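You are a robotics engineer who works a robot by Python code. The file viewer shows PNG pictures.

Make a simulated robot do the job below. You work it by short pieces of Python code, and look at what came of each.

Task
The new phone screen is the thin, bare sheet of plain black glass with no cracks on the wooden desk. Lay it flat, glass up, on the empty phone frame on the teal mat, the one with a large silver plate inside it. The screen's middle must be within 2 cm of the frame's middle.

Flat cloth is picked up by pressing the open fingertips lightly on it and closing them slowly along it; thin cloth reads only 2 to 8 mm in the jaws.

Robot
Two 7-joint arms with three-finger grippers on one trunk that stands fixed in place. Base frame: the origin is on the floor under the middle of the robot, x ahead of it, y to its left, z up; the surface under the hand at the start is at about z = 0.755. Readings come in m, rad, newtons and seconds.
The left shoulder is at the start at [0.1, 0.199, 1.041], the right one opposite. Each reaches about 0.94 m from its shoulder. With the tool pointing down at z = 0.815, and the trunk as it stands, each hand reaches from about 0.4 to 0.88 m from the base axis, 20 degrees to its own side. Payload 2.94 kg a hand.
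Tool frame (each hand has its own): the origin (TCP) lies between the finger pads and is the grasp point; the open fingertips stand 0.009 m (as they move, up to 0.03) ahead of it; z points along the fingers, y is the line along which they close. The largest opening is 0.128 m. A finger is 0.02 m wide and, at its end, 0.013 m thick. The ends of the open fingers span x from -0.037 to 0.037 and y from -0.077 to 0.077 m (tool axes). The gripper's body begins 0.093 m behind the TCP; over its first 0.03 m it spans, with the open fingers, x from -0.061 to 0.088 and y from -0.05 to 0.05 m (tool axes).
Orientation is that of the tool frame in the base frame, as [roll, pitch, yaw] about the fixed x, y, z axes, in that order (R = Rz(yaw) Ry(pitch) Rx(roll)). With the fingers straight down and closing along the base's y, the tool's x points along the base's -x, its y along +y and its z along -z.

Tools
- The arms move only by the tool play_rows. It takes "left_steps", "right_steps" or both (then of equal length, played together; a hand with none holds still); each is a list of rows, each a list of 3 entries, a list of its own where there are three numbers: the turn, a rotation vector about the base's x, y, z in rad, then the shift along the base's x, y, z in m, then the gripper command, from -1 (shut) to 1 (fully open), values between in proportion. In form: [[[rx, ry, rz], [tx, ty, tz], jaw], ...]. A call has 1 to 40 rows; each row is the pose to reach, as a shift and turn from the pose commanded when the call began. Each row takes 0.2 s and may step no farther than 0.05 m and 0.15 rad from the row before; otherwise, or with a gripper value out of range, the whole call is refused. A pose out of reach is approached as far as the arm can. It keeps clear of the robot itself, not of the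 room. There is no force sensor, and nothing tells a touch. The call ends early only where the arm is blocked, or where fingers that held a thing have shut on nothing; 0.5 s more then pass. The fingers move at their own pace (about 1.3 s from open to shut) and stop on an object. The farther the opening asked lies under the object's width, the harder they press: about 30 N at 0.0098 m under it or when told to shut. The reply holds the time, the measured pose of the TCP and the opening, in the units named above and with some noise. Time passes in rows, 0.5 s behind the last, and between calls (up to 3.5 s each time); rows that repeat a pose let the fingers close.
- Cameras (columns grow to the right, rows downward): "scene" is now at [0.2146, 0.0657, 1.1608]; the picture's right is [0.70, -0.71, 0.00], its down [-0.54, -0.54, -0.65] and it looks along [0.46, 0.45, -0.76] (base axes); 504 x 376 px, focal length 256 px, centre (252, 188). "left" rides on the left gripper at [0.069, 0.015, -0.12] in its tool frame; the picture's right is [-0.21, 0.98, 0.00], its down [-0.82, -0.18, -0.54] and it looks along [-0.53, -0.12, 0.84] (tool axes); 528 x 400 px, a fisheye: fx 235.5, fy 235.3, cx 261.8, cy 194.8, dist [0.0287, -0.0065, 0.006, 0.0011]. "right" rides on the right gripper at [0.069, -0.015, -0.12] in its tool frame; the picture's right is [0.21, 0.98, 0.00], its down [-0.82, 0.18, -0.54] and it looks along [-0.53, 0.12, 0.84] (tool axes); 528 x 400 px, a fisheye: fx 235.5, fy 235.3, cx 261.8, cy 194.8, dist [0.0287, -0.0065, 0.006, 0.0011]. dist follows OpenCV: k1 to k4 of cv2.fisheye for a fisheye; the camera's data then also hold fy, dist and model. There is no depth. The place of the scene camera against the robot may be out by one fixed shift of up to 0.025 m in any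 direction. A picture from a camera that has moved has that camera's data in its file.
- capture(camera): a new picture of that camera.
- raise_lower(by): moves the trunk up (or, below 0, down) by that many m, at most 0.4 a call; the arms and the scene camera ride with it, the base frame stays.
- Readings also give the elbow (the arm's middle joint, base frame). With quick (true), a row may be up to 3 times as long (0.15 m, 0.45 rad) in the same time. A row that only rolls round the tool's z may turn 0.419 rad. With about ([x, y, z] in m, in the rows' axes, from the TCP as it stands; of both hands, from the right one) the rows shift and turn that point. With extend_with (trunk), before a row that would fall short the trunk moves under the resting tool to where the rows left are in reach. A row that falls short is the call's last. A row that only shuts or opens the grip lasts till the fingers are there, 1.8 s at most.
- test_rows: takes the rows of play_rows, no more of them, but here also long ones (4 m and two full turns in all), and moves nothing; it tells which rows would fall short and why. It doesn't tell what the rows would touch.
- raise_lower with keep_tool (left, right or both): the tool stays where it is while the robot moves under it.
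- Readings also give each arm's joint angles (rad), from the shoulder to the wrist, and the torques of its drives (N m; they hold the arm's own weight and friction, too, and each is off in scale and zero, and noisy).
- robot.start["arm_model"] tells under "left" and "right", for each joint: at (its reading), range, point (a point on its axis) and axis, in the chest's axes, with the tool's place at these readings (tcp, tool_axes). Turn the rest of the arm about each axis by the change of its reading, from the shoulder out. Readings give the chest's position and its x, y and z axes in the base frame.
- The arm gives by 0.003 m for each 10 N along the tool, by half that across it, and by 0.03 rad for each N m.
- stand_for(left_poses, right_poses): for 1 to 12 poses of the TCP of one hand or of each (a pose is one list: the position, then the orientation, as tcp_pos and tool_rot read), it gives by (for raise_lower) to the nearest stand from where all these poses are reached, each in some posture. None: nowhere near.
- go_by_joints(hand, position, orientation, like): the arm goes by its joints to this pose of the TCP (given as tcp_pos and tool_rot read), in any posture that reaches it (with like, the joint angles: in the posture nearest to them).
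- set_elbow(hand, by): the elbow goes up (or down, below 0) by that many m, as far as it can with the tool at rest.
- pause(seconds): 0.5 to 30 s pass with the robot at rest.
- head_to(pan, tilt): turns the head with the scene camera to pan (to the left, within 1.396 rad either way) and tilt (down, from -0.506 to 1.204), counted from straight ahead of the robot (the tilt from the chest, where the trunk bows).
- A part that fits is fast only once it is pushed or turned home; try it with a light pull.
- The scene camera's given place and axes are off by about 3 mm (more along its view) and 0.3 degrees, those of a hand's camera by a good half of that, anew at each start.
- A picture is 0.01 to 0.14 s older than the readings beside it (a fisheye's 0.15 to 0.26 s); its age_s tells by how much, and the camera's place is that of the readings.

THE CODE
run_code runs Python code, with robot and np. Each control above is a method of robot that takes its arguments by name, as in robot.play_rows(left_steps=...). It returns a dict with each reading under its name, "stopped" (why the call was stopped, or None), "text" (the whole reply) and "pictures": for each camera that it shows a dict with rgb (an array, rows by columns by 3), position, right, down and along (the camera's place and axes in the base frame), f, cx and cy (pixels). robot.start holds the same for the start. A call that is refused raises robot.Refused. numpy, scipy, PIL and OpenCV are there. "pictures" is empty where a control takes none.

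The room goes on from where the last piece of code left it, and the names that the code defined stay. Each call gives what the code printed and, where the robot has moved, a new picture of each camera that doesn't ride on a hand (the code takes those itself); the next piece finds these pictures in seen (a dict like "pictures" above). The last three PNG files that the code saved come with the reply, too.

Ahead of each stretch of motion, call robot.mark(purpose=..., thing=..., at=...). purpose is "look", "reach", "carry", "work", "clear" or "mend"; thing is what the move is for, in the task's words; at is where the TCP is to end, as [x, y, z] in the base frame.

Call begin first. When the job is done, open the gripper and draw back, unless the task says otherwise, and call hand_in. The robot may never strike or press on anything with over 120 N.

Request:
begin()

```text
The code runs in /workdir/runs/start0.
clock: 0.0
left_tcp_pos: [0.4189, 0.482, 0.9349]
left_tool_rot: [-3.141, -0.001, -3.142]
left_finger_gap: 0.1279
left_joint angles: [0.103, 1.504, 0.988, 1.946, 1.669, -2.011, 0.372]
left_joint torques: [5.69, 17.78, 10.36, -1.16, 0.03, -0.14, -0.03]
left_elbow: [0.1252, 0.5617, 1.0293]
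right_tcp_pos: [0.5539, 0.083, 0.9672]
right_tool_rot: [3.14, 0.001, -3.141]
right_finger_gap: 0.128
right_joint angles: [2.162, 0.649, -0.925, 1.646, -1.525, 1.965, -1.656]
right_joint torques: [24.0, 7.65, 10.6, -1.25, 0.21, -0.51, -0.04]
right_elbow: [0.4939, -0.2237, 1.0718]
trunk travel left (down, up): [-0.254, 0.293]
chest position: [0.0827, 0.0012, 1.0535]
chest axes: [[0.8008, -0.0002, -0.5989], [0.0002, 1.0, 0.0], [0.5989, -0.0001, 0.8008]]
head pan, tilt: [0.78, 0.869]
at 0 s; pictures: scene
```

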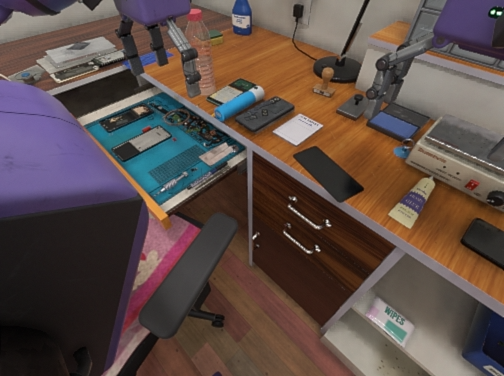

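```python
from PIL import Image
import cv2, json
print(robot.start.keys())
print(robot.start['text'])
print(robot.start['arm_model'])
def save(p,name,scale=2,crop=None):
    im=Image.fromarray(p['rgb'] if isinstance(p,dict) else p)
    if crop: im=im.crop(crop)
    im=im.resize((int(im.width*scale),int(im.height*scale)),Image.LANCZOS)
    im.save(name)
P={}
for c in ['scene','left','right']:
    r=robot.capture(camera=c)
    P[c]=r['pictures'][c]
    print({k:v for k,v in P[c].items() if k!='rgb'})
    save(P[c],c+'.png',2.5)
```

```text
dict_keys(['stopped', 'text', 'clock', 'left_tcp_pos', 'left_tool_rot', 'left_finger_gap', 'left_joint angles', 'left_joint torques', 'left_elbow', 'right_tcp_pos', 'right_tool_rot', 'right_finger_gap', 'right_joint angles', 'right_joint torques', 'right_elbow', 'trunk travel left (down, up)', 'chest position', 'chest axes', 'head pan, tilt', 'pictures', 'arm_model'])
clock: 0.0
left_tcp_pos: [0.4189, 0.482, 0.9349]
left_tool_rot: [-3.141, -0.001, -3.142]
left_finger_gap: 0.1279
left_joint angles: [0.103, 1.504, 0.988, 1.946, 1.669, -2.011, 0.372]
left_joint torques: [5.69, 17.78, 10.36, -1.16, 0.03, -0.14, -0.03]
left_elbow: [0.1252, 0.5617, 1.0293]
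right_tcp_pos: [0.5539, 0.083, 0.9672]
right_tool_rot: [3.14, 0.001, -3.141]
right_finger_gap: 0.128
right_joint angles: [2.162, 0.649, -0.925, 1.646, -1.525, 1.965, -1.656]
right_joint torques: [24.0, 7.65, 10.6, -1.25, 0.21, -0.51, -0.04]
right_elbow: [0.4939, -0.2237, 1.0718]
trunk travel left (down, up): [-0.254, 0.293]
chest position: [0.0827, 0.0012, 1.0535]
chest axes: [[0.8008, -0.0002, -0.5989], [0.0002, 1.0, 0.0], [0.5989, -0.0001, 0.8008]]
head pan, tilt: [0.78, 0.869]
{'left': {'at': [0.10367, 1.5043, 0.98786, 1.94587, 1.66801, -2.0101, 0.37088], 'range': [[-1.15192, 2.96706], [-0.40143, 2.56563], [-2.56563, 2.56563], [0.03491, 2.51327], [-2.86234, 2.86234], [-2.00713, 2.00713], [-3.00197, 3.00197]], 'point': [[0.02, 0.1256, 0.0], [0.0222, 0.1985, 0.0001], [0.0263, 0.3074, -0.0069], [0.0503, 0.5628, 0.0042], [0.102, 0.557, 0.1034], [0.1982, 0.482, 0.2966], [0.2311, 0.482, 0.2526]], 'axis': [[0.0, -0.9553, -0.2955], [0.9946, -0.0306, 0.0989], [-0.0371, -0.9972, 0.0646], [0.8836, -0.0629, -0.4641], [-0.4208, 0.3282, -0.8457], [-0.2903, -0.932, -0.2172], [-0.5989, -0.0001, 0.8008]], 'slides': [False, False, False, False, False, False, False], 'tcp': [0.3407, 0.482, 0.106], 'tool_axes': [[-0.8008, 0.0002, -0.5989], [0.0001, 1.0, 0.0002], [0.5989, 0.0001, -0.8008]]}, 'right': {'at': [2.16211, 0.64856, -0.9252, 1.64602, -1.52524, 1.96472, -1.65579], 'range': [[-1.15192, 2.96706], [-0.40143, 2.56563], [-2.56563, 2.56563], [0.03491, 2.51327], [-2.86234, 2.86234], [-2.00713, 2.00713], [-3.00197, 3.00197]], 'point': [[0.02, -0.1256, 0.0], [0.0379, -0.1887, 0.0321], [0.1231, -0.2074, 0.0978], [0.3185, -0.2226, 0.2635], [0.3246, -0.1269, 0.3213], [0.2864, 0.0833, 0.4023], [0.3194, 0.0833, 0.3583]], 'axis': [[0.0, -0.9553, 0.2955], [0.5574, -0.2454, -0.7932], [0.7803, -0.1715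, 0.6014], [-0.6158, -0.3781, 0.6912], [-0.1672, 0.9201, 0.3544], [-0.7971, 0.0854, -0.5977], [0.5999, 0.0, -0.8001]], 'slides': [False, False, False, False, False, False, False], 'tcp': [0.4292, 0.0833, 0.2119], 'tool_axes': [[-0.8001, 0.0005, -0.5999], [0.0004, 1.0, 0.0003], [0.5999, 0.0, -0.8001]]}}
{'position': array([0.2146, 0.0657, 1.1608]), 'right': array([ 0.7038, -0.7104,  0.    ]), 'down': array([-0.5424, -0.5374, -0.6458]), 'along': array([ 0.4588,  0.4545, -0.7635]), 'f': 256.0, 'cx': 252.0, 'cy': 188.0, 'age_s': 0.027}
{'position': array([0.3485, 0.4965, 1.0552]), 'right': array([2.143e-01, 9.767e-01, 8.000e-04]), 'down': array([ 0.8213, -0.1807,  0.5411]), 'along': array([ 0.5286, -0.1154, -0.841 ]), 'f': 235.5, 'cx': 261.8, 'cy': 194.8, 'fy': 235.3, 'dist': array([ 0.0287, -0.0065,  0.006 ,  0.0011]), 'model': 'fisheye', 'age_s': 0.202}
{'position': array([0.4843, 0.0689, 1.0858]), 'right': array([-0.2129,  0.977 , -0.0013]), 'down': array([0.8215, 0.1799, 0.541 ]), 'along': array([ 0.5289,  0.1142, -0.841 ]), 'f': 235.5, 'cx': 261.8, 'cy': 194.8, 'fy': 235.3, 'dist': array([ 0.0287, -0.0065,  0.006 ,  0.0011]), 'model': 'fisheye', 'age_s': 0.152}
at 0 s; pictures: scene.png, left.png, right.png
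```

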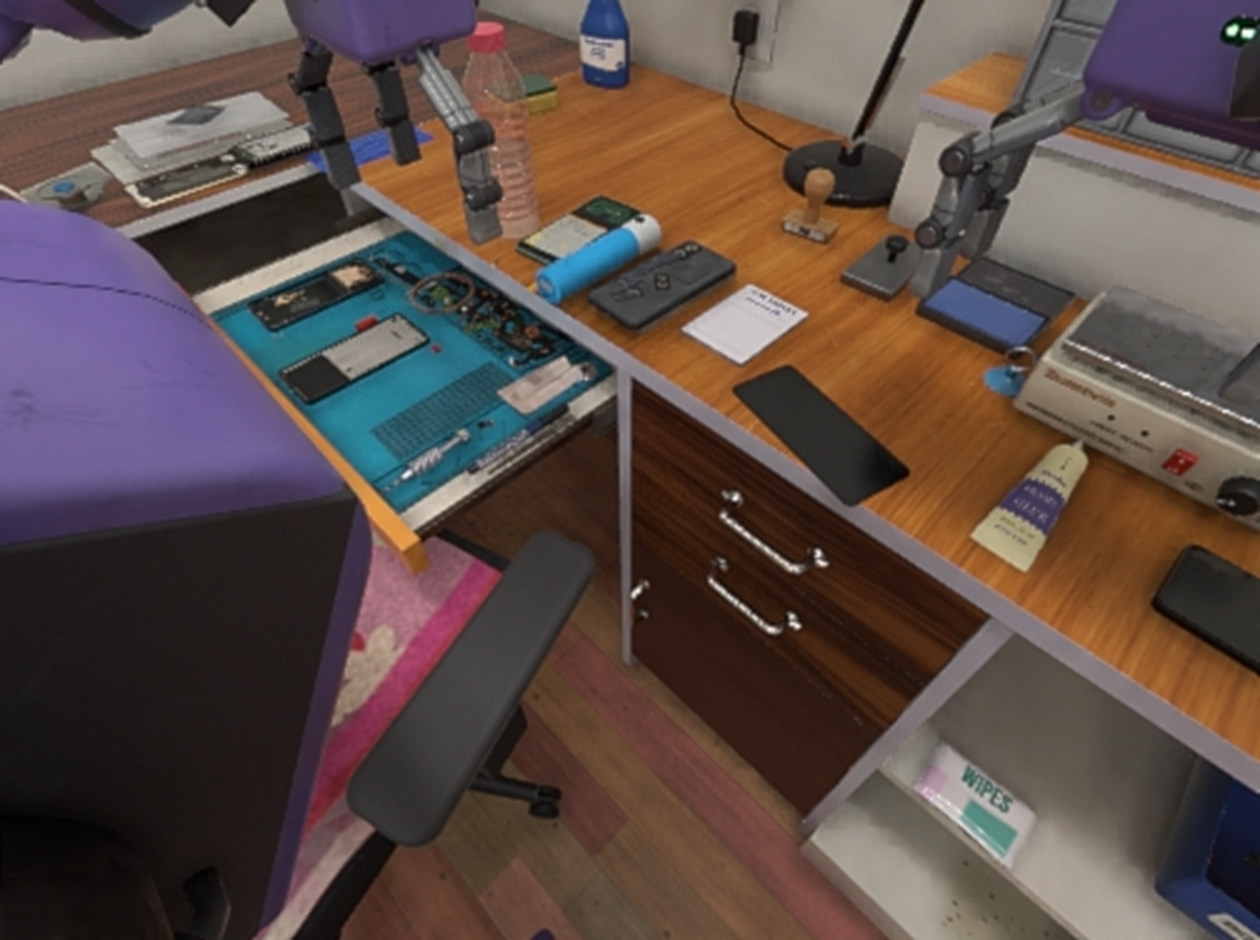

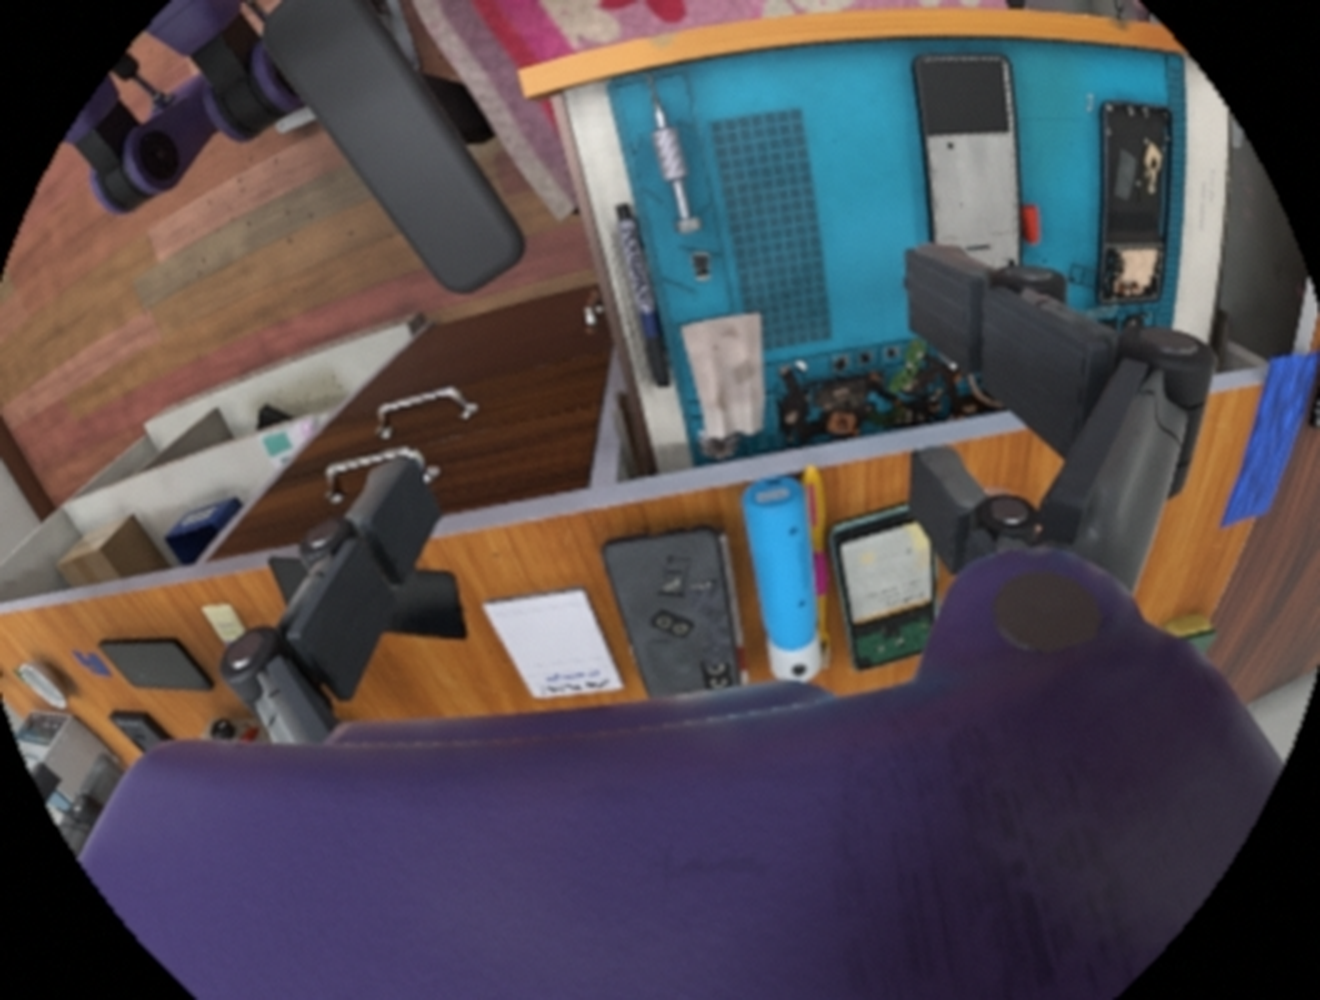

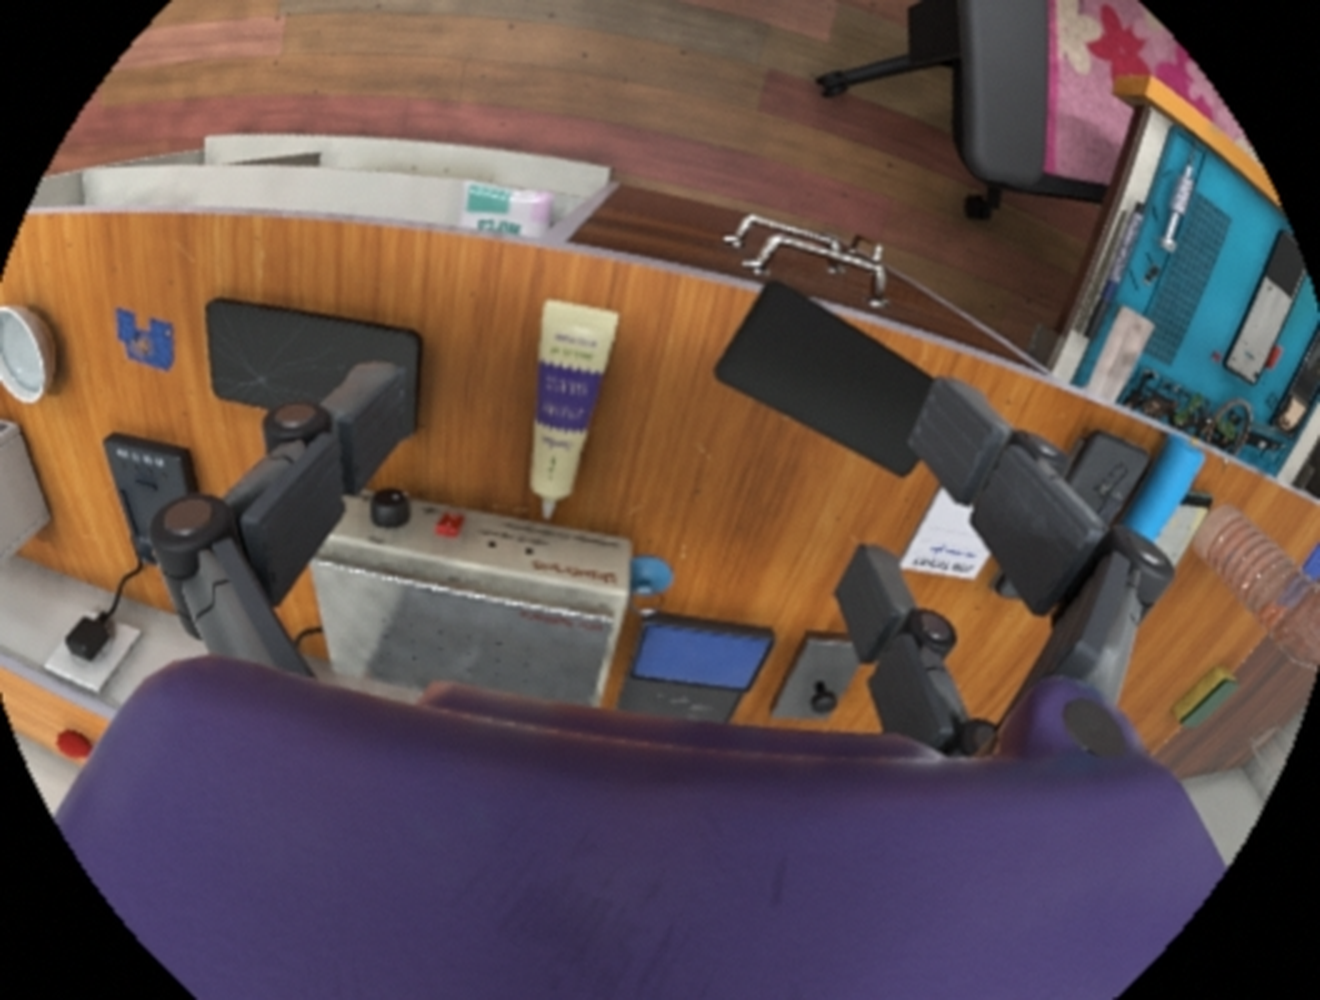

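```python
def ray(p,u,v):
    if p.get('model')=='fisheye':
        K=np.array([[p['f'],0,p['cx']],[0,p['fy'],p['cy']],[0,0,1.]])
        x,y=cv2.fisheye.undistortPoints(np.array([[[u,v]]],float),K,np.array(p['dist'],float)).ravel()
    else:
        x=(u-p['cx'])/p['f']; y=(v-p['cy'])/p['f']
    d=x*np.array(p['right'])+y*np.array(p['down'])+np.array(p['along'])
    return np.array(p['position']),d/np.linalg.norm(d)
def onz(p,u,v,z):
    o,d=ray(p,u,v); return o+d*(z-o[2])/d[2]
def proj(p,X):
    X=np.atleast_2d(X)-np.array(p['position'])
    c=np.stack([X@p['right'],X@p['down'],X@p['along']],1)
    if p.get('model')=='fisheye':
        r=np.hypot(c[:,0],c[:,1])+1e-12; th=np.arctan2(r,c[:,2]); k=p['dist']
        td=th*(1+k[0]*th**2+k[1]*th**4+k[2]*th**6+k[3]*th**8)
        return np.stack([p['cx']+p['f']*td*c[:,0]/r,p['cy']+p['fy']*td*c[:,1]/r],1)
    return np.stack([p['cx']+p['f']*c[:,0]/c[:,2],p['cy']+p['f']*c[:,1]/c[:,2]],1)
def tri(obs):
    A=np.zeros((3,3));b=np.zeros(3);R=[]
    for p,u,v in obs:
        o,d=ray(p,u,v);M=np.eye(3)-np.outer(d,d);A+=M;b+=M@o;R.append((o,M))
    X=np.linalg.solve(A,b)
    return X,[np.linalg.norm(M@(X-o)) for o,M in R]
def ortho(p,z,x0,x1,y0,y1,res=0.0005):
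    # picture up = +x, left = +y
    xs=np.arange(x1,x0,-res); ys=np.arange(y1,y0,-res)
    Y,X=np.meshgrid(ys,xs)
    uv=proj(p,np.stack([X.ravel(),Y.ravel(),np.full(X.size,z)],1)).astype(np.float32)
    return cv2.remap(p['rgb'],uv[:,0].reshape(X.shape),uv[:,1].reshape(X.shape),cv2.INTER_CUBIC)
save(P['scene'],'a.png',10,(280,130,380,210))
save(P['right'],'b.png',8,(270,95,400,205))
save(P['scene'],'c.png',8,(80,90,210,190))
```

```text
at 0 s; pictures: a.png, b.png, c.png
```

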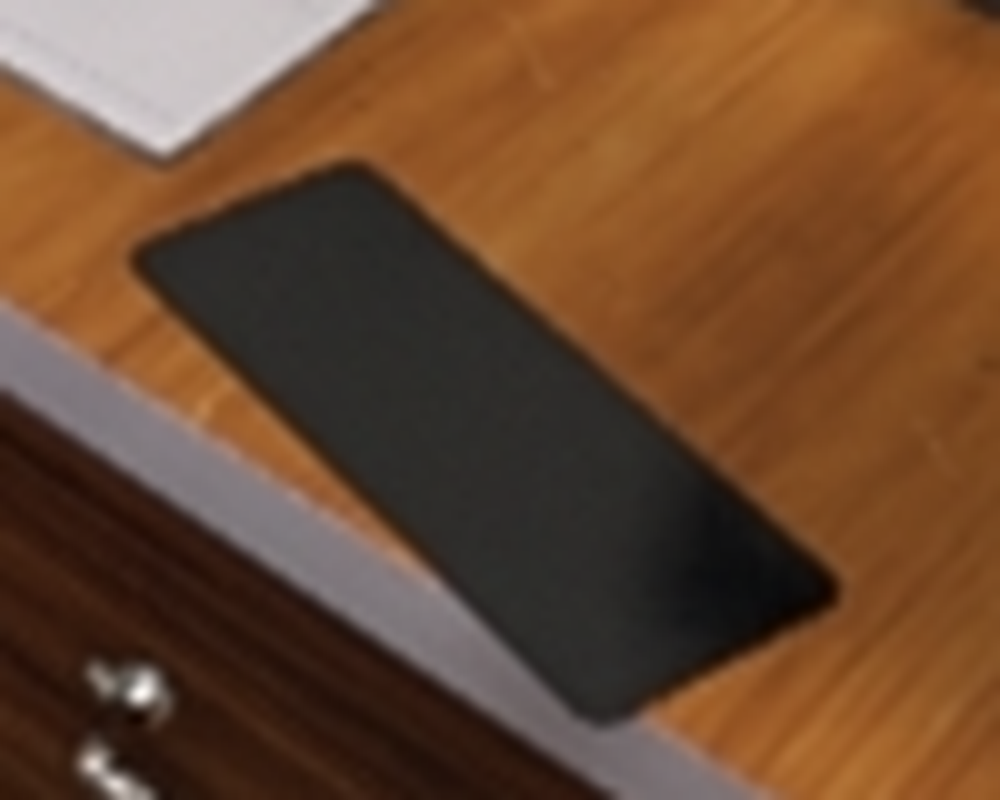

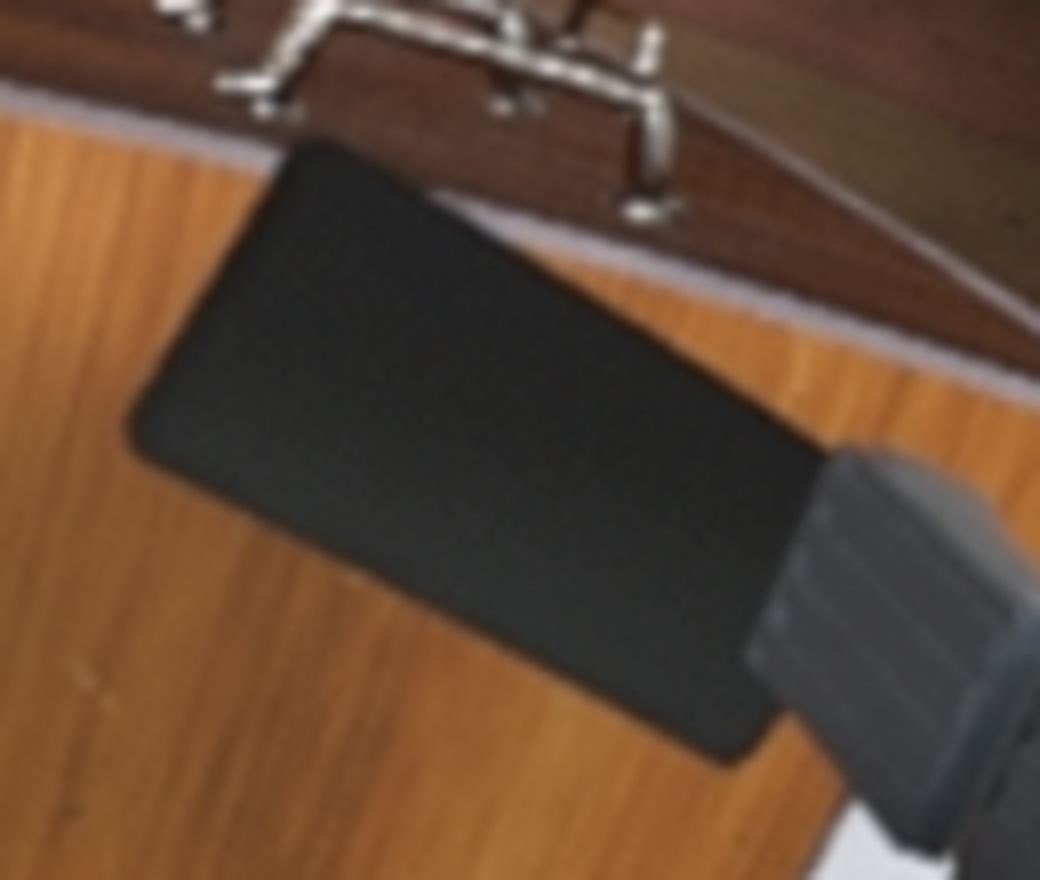

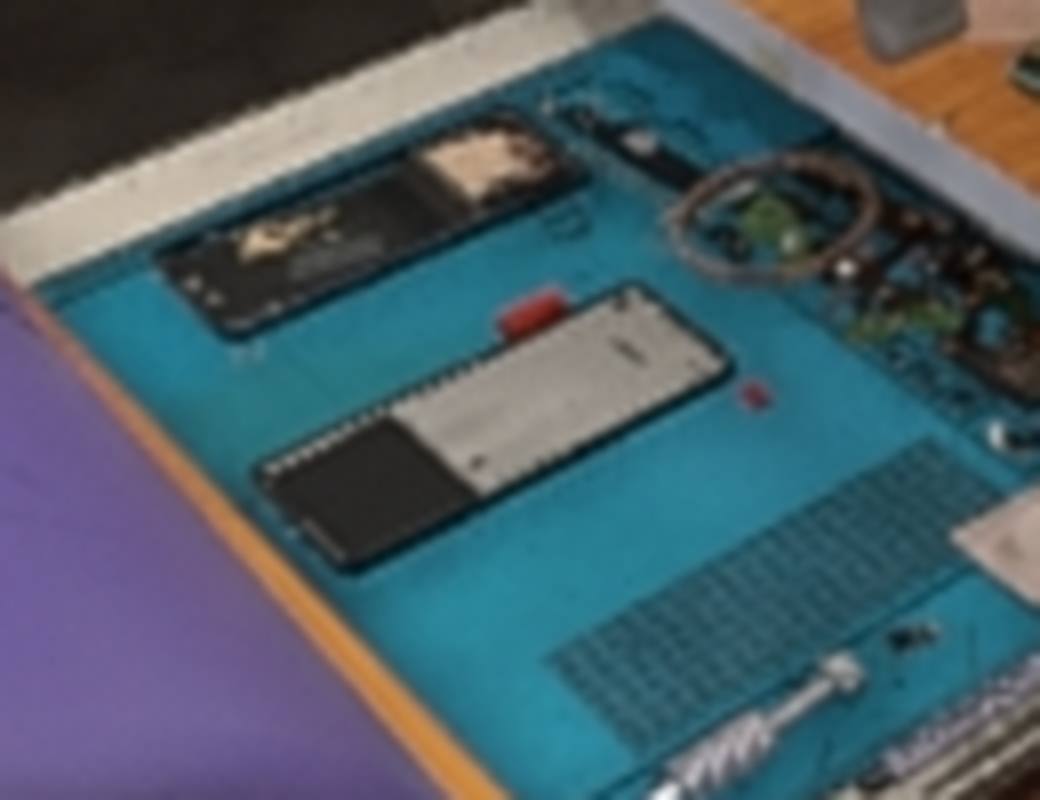

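```python
def grid(im,x0,x1,y0,y1,res,step=0.05):
    im=im.copy()
    for x in np.arange(np.ceil(x0/step)*step,x1,step):
        r=int((x1-x)/res); cv2.line(im,(0,r),(im.shape[1],r),(255,255,0),1); cv2.putText(im,'%.2f'%x,(2,r-2),0,0.4,(255,255,255),1)
    for y in np.arange(np.ceil(y0/step)*step,y1,step):
        c=int((y1-y)/res); cv2.line(im,(c,0),(c,im.shape[0]),(255,255,0),1); cv2.putText(im,'%.2f'%y,(c+2,12),0,0.4,(255,255,255),1)
    return im
B=(0.35,0.75,-0.1,0.6);res=0.0005
for c,n in zip(['scene','left','right'],'abc'):
    Image.fromarray(grid(ortho(P[c],0.755,*B,res),*B,res)).save(n+'.png')
```

```text
at 0 s; pictures: a.png, b.png, c.png
```

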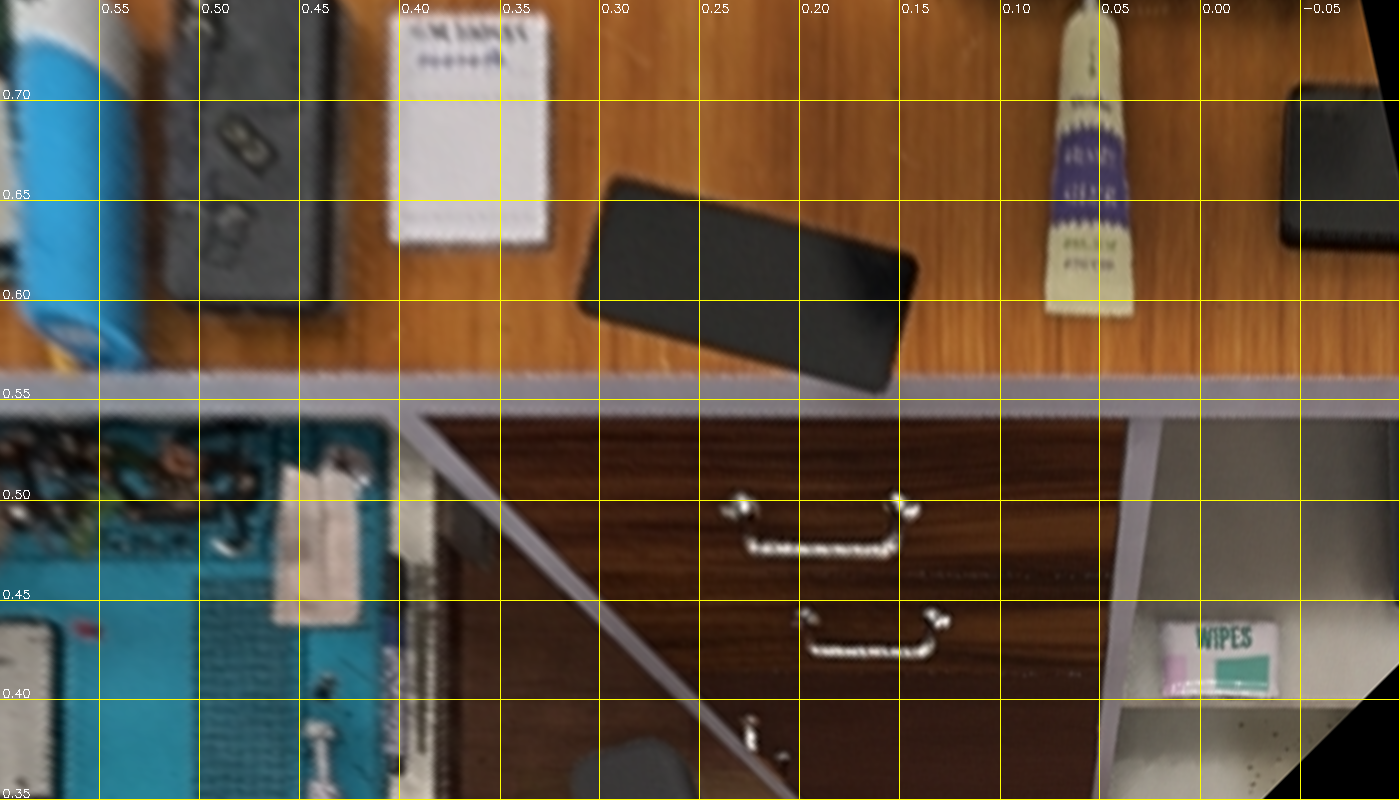

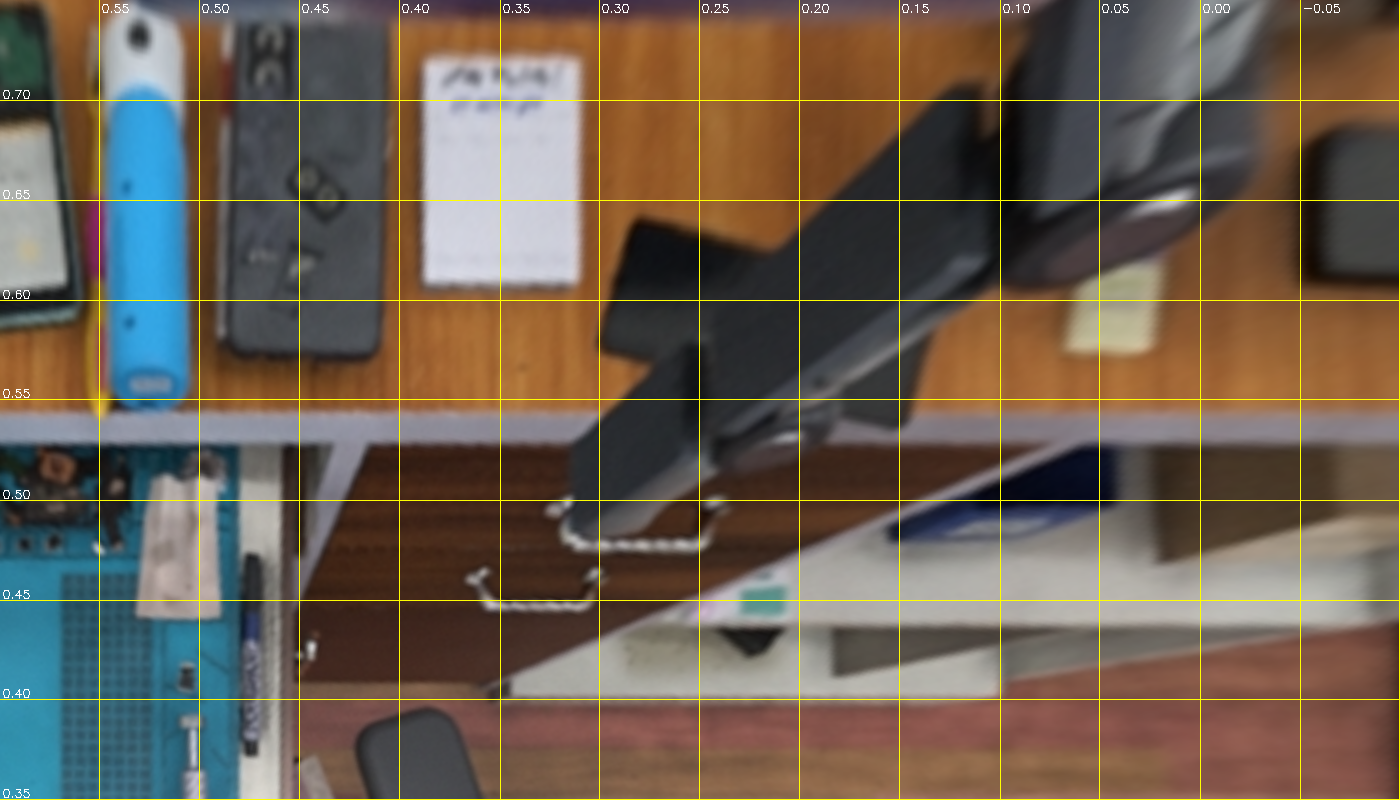

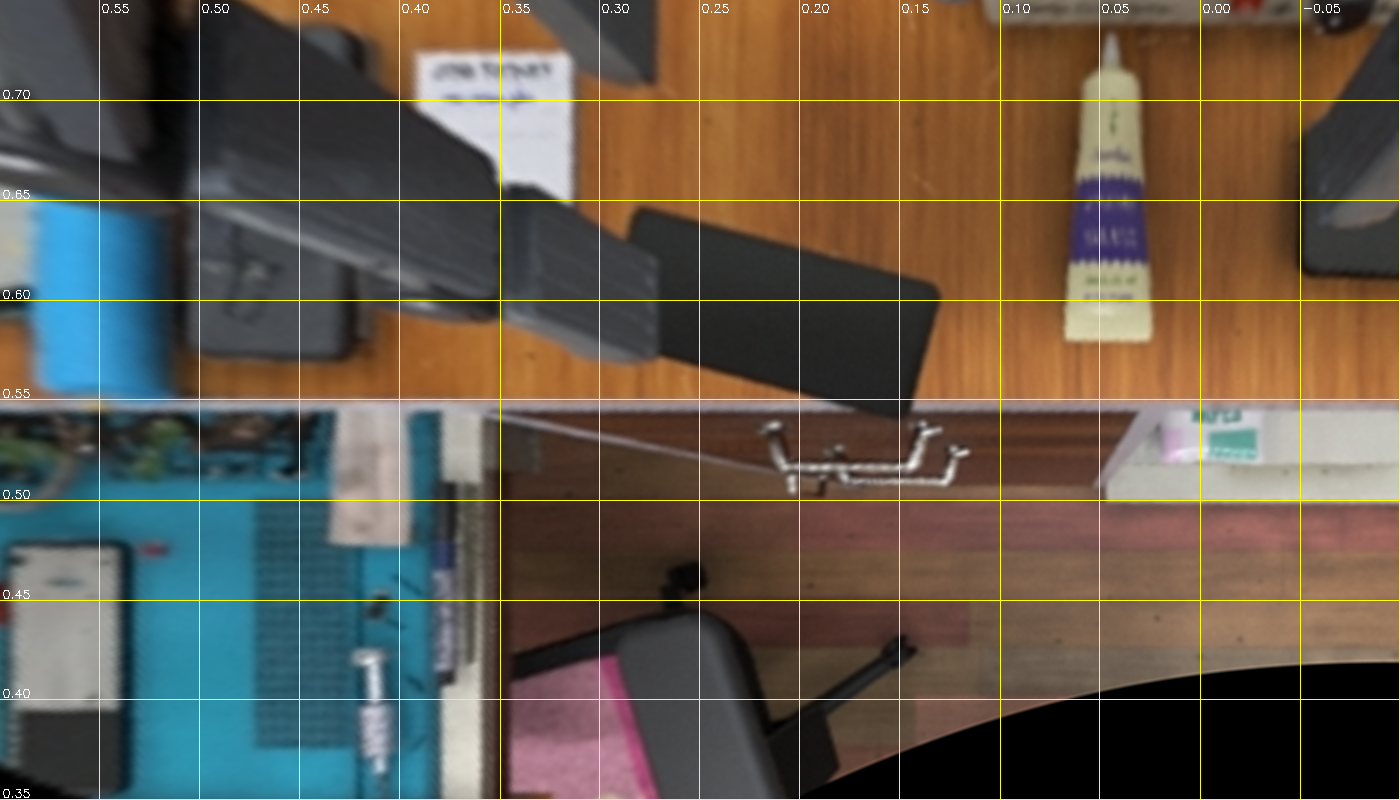

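```python
# average several stills to lower the grain
def avg(c,n=6):
    L=[robot.capture(camera=c)['pictures'][c] for _ in range(n)]
    p=dict(L[-1]); p['rgb']=np.mean([q['rgb'] for q in L],0).round().astype(np.uint8)
    for k in ['position','right','down','along']: p[k]=np.mean([q[k] for q in L],0)
    return p
P={c:avg(c) for c in ['scene','left','right']}
for c in P: print(c,P[c]['position'],P[c]['along'])
save(P['left'],'a.png',7,(340,5,490,135))
save(P['right'],'b.png',10,(440,70,528,180))
save(P['left'],'c.png',5,(80,80,480,290))
```

```text
scene [0.2146 0.0657 1.1608] [ 0.4588  0.4545 -0.7635]
left [0.3485 0.4965 1.0552] [ 0.5286 -0.1154 -0.841 ]
right [0.4843 0.0689 1.0858] [ 0.5289  0.1142 -0.841 ]
at 0 s; pictures: a.png, b.png, c.png
```

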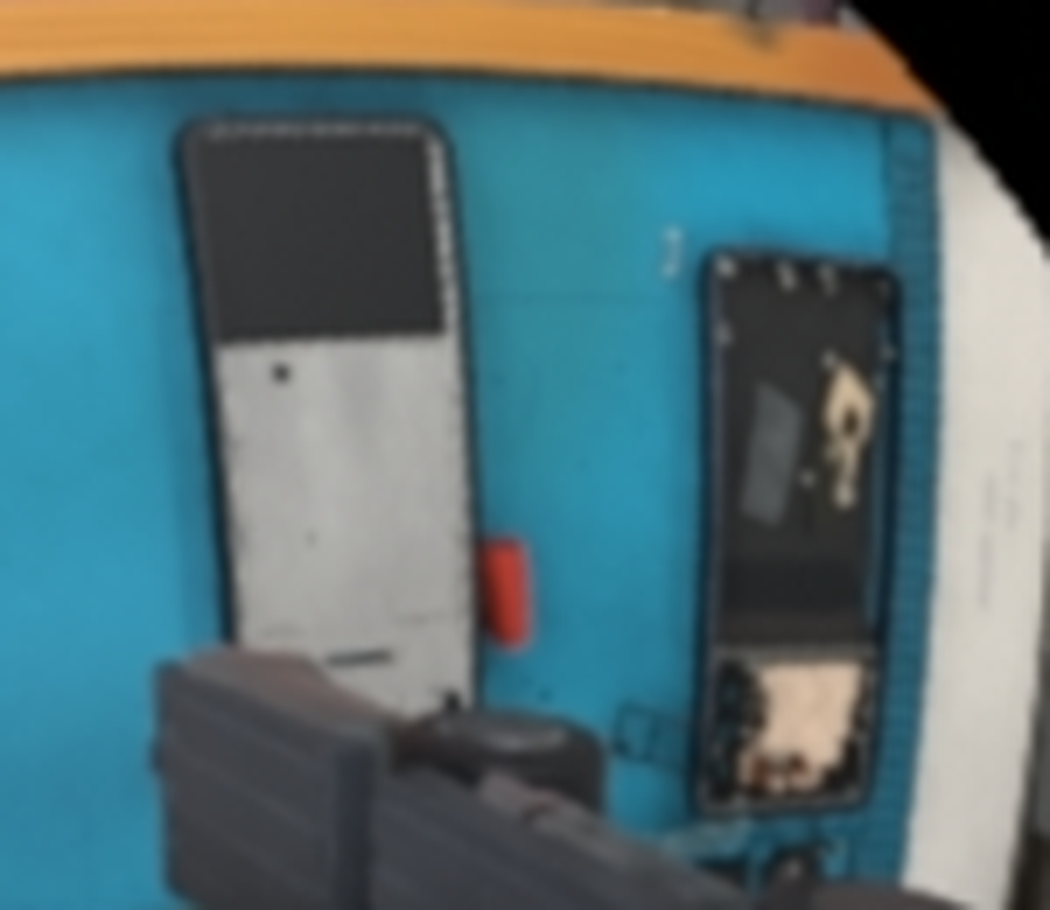

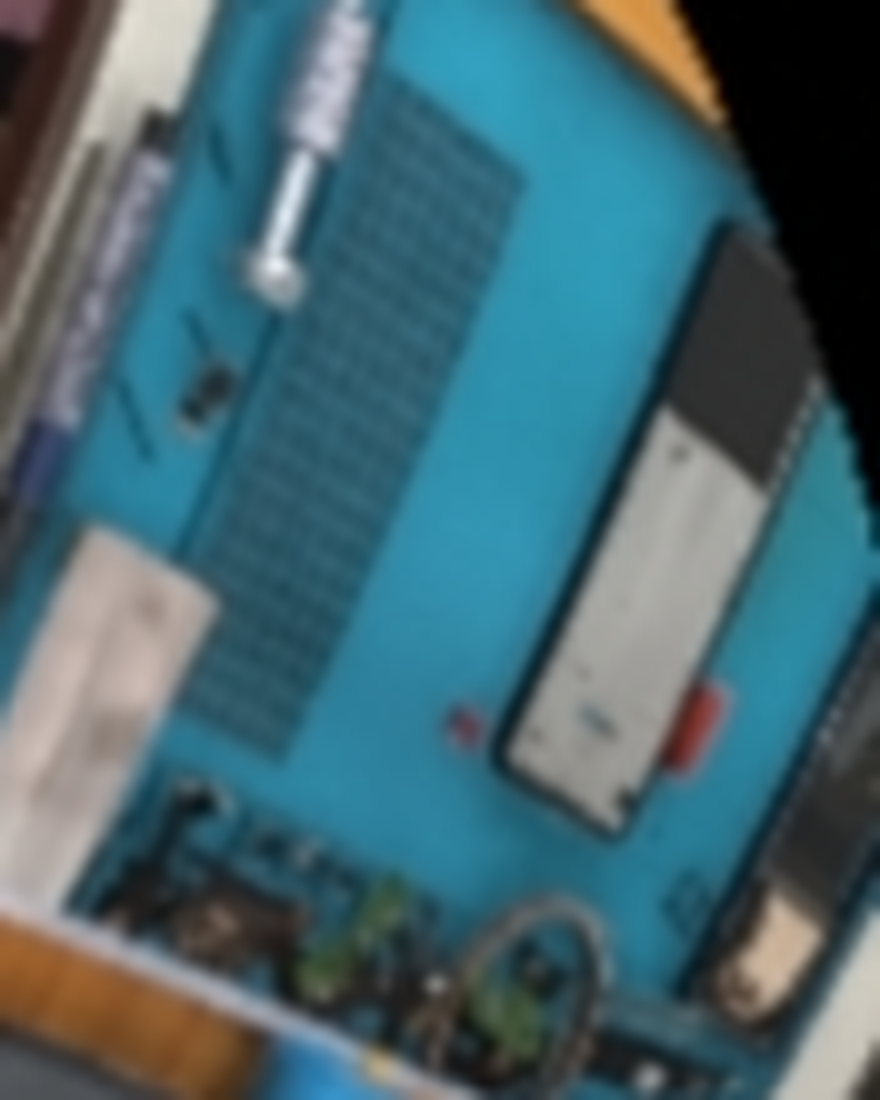

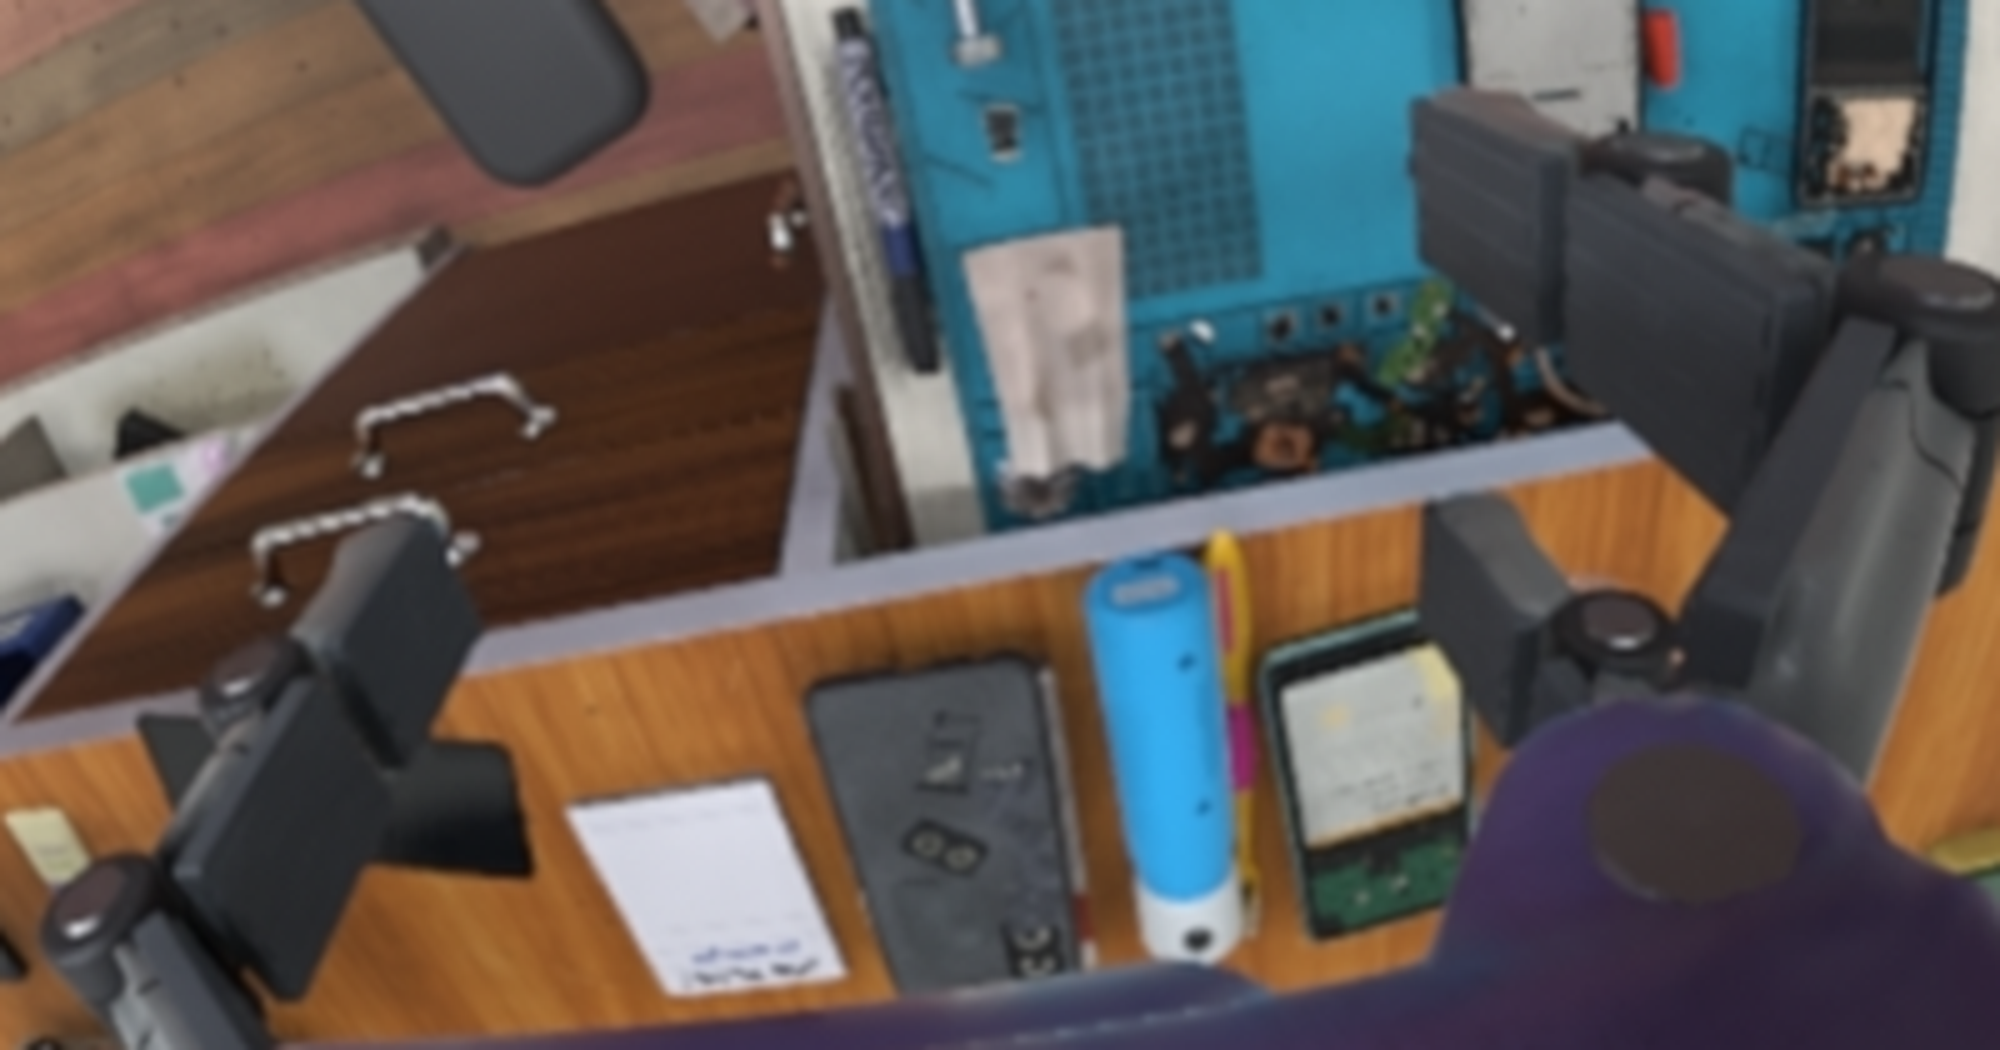

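```python
def px(crop,s,u,v): return (crop[0]+(u+.5)/s-.5,crop[1]+(v+.5)/s-.5)
L=lambda u,v:(P['left'],*px((340,5),7,u,v))
L2=lambda u,v:(P['left'],*px((80,80),5,u,v))
Rr=lambda u,v:(P['right'],*px((440,70),10,u,v))
S=lambda u,v:(P['scene'],*px((80,90),8,u,v))
pts={'dot':(L(281,373),Rr(680,453),S(477,462)),'slot':(L(360,658),Rr(597,720),S(627,350)),'dot2':(L(452,702),Rr(625,797),S(620,303)),
'gridc':(L2(1265,277),Rr(283,765),S(932,437))}
XS=[]
for k,v in pts.items():
    X,e=tri(v[:2]);print(k,X.round(4),np.round(e,4),'scene',onz(*v[2],X[2]).round(4)); XS.append((X,v[2]))
print('red',tri([L(510,590),Rr(703,730)]))
# paper corners
from scipy.spatial.transform import Rotation as Rot
B=(0.22,0.56,0.42,0.85);res=0.0004
z=np.mean([x[0][2] for x in XS[:3]]);print(z)
for c,n in zip(['scene','left','right'],'abc'):
    Image.fromarray(grid(ortho(P[c],z,*B,res),*B,res)).save(n+'.png')
```

```text
dot [0.3743 0.6968 0.6568] [0.0021 0.0021] scene [0.3937 0.7162 0.6568]
slot [0.4494 0.7152 0.6554] [0.0018 0.0018] scene [0.47   0.7365 0.6554]
dot2 [0.4632 0.7425 0.6579] [0.0019 0.0019] scene [0.4831 0.7616 0.6579]
gridc [0.504  0.5955 0.6539] [0.0019 0.0019] scene [0.5234 0.6104 0.6539]
red (array([0.43374276, 0.75997252, 0.6609716 ]), [np.float64(0.0024396171564458544), np.float64(0.0024396171564458986)])
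0.6567220917643147
at 0 s; pictures: a.png, b.png, c.png
```

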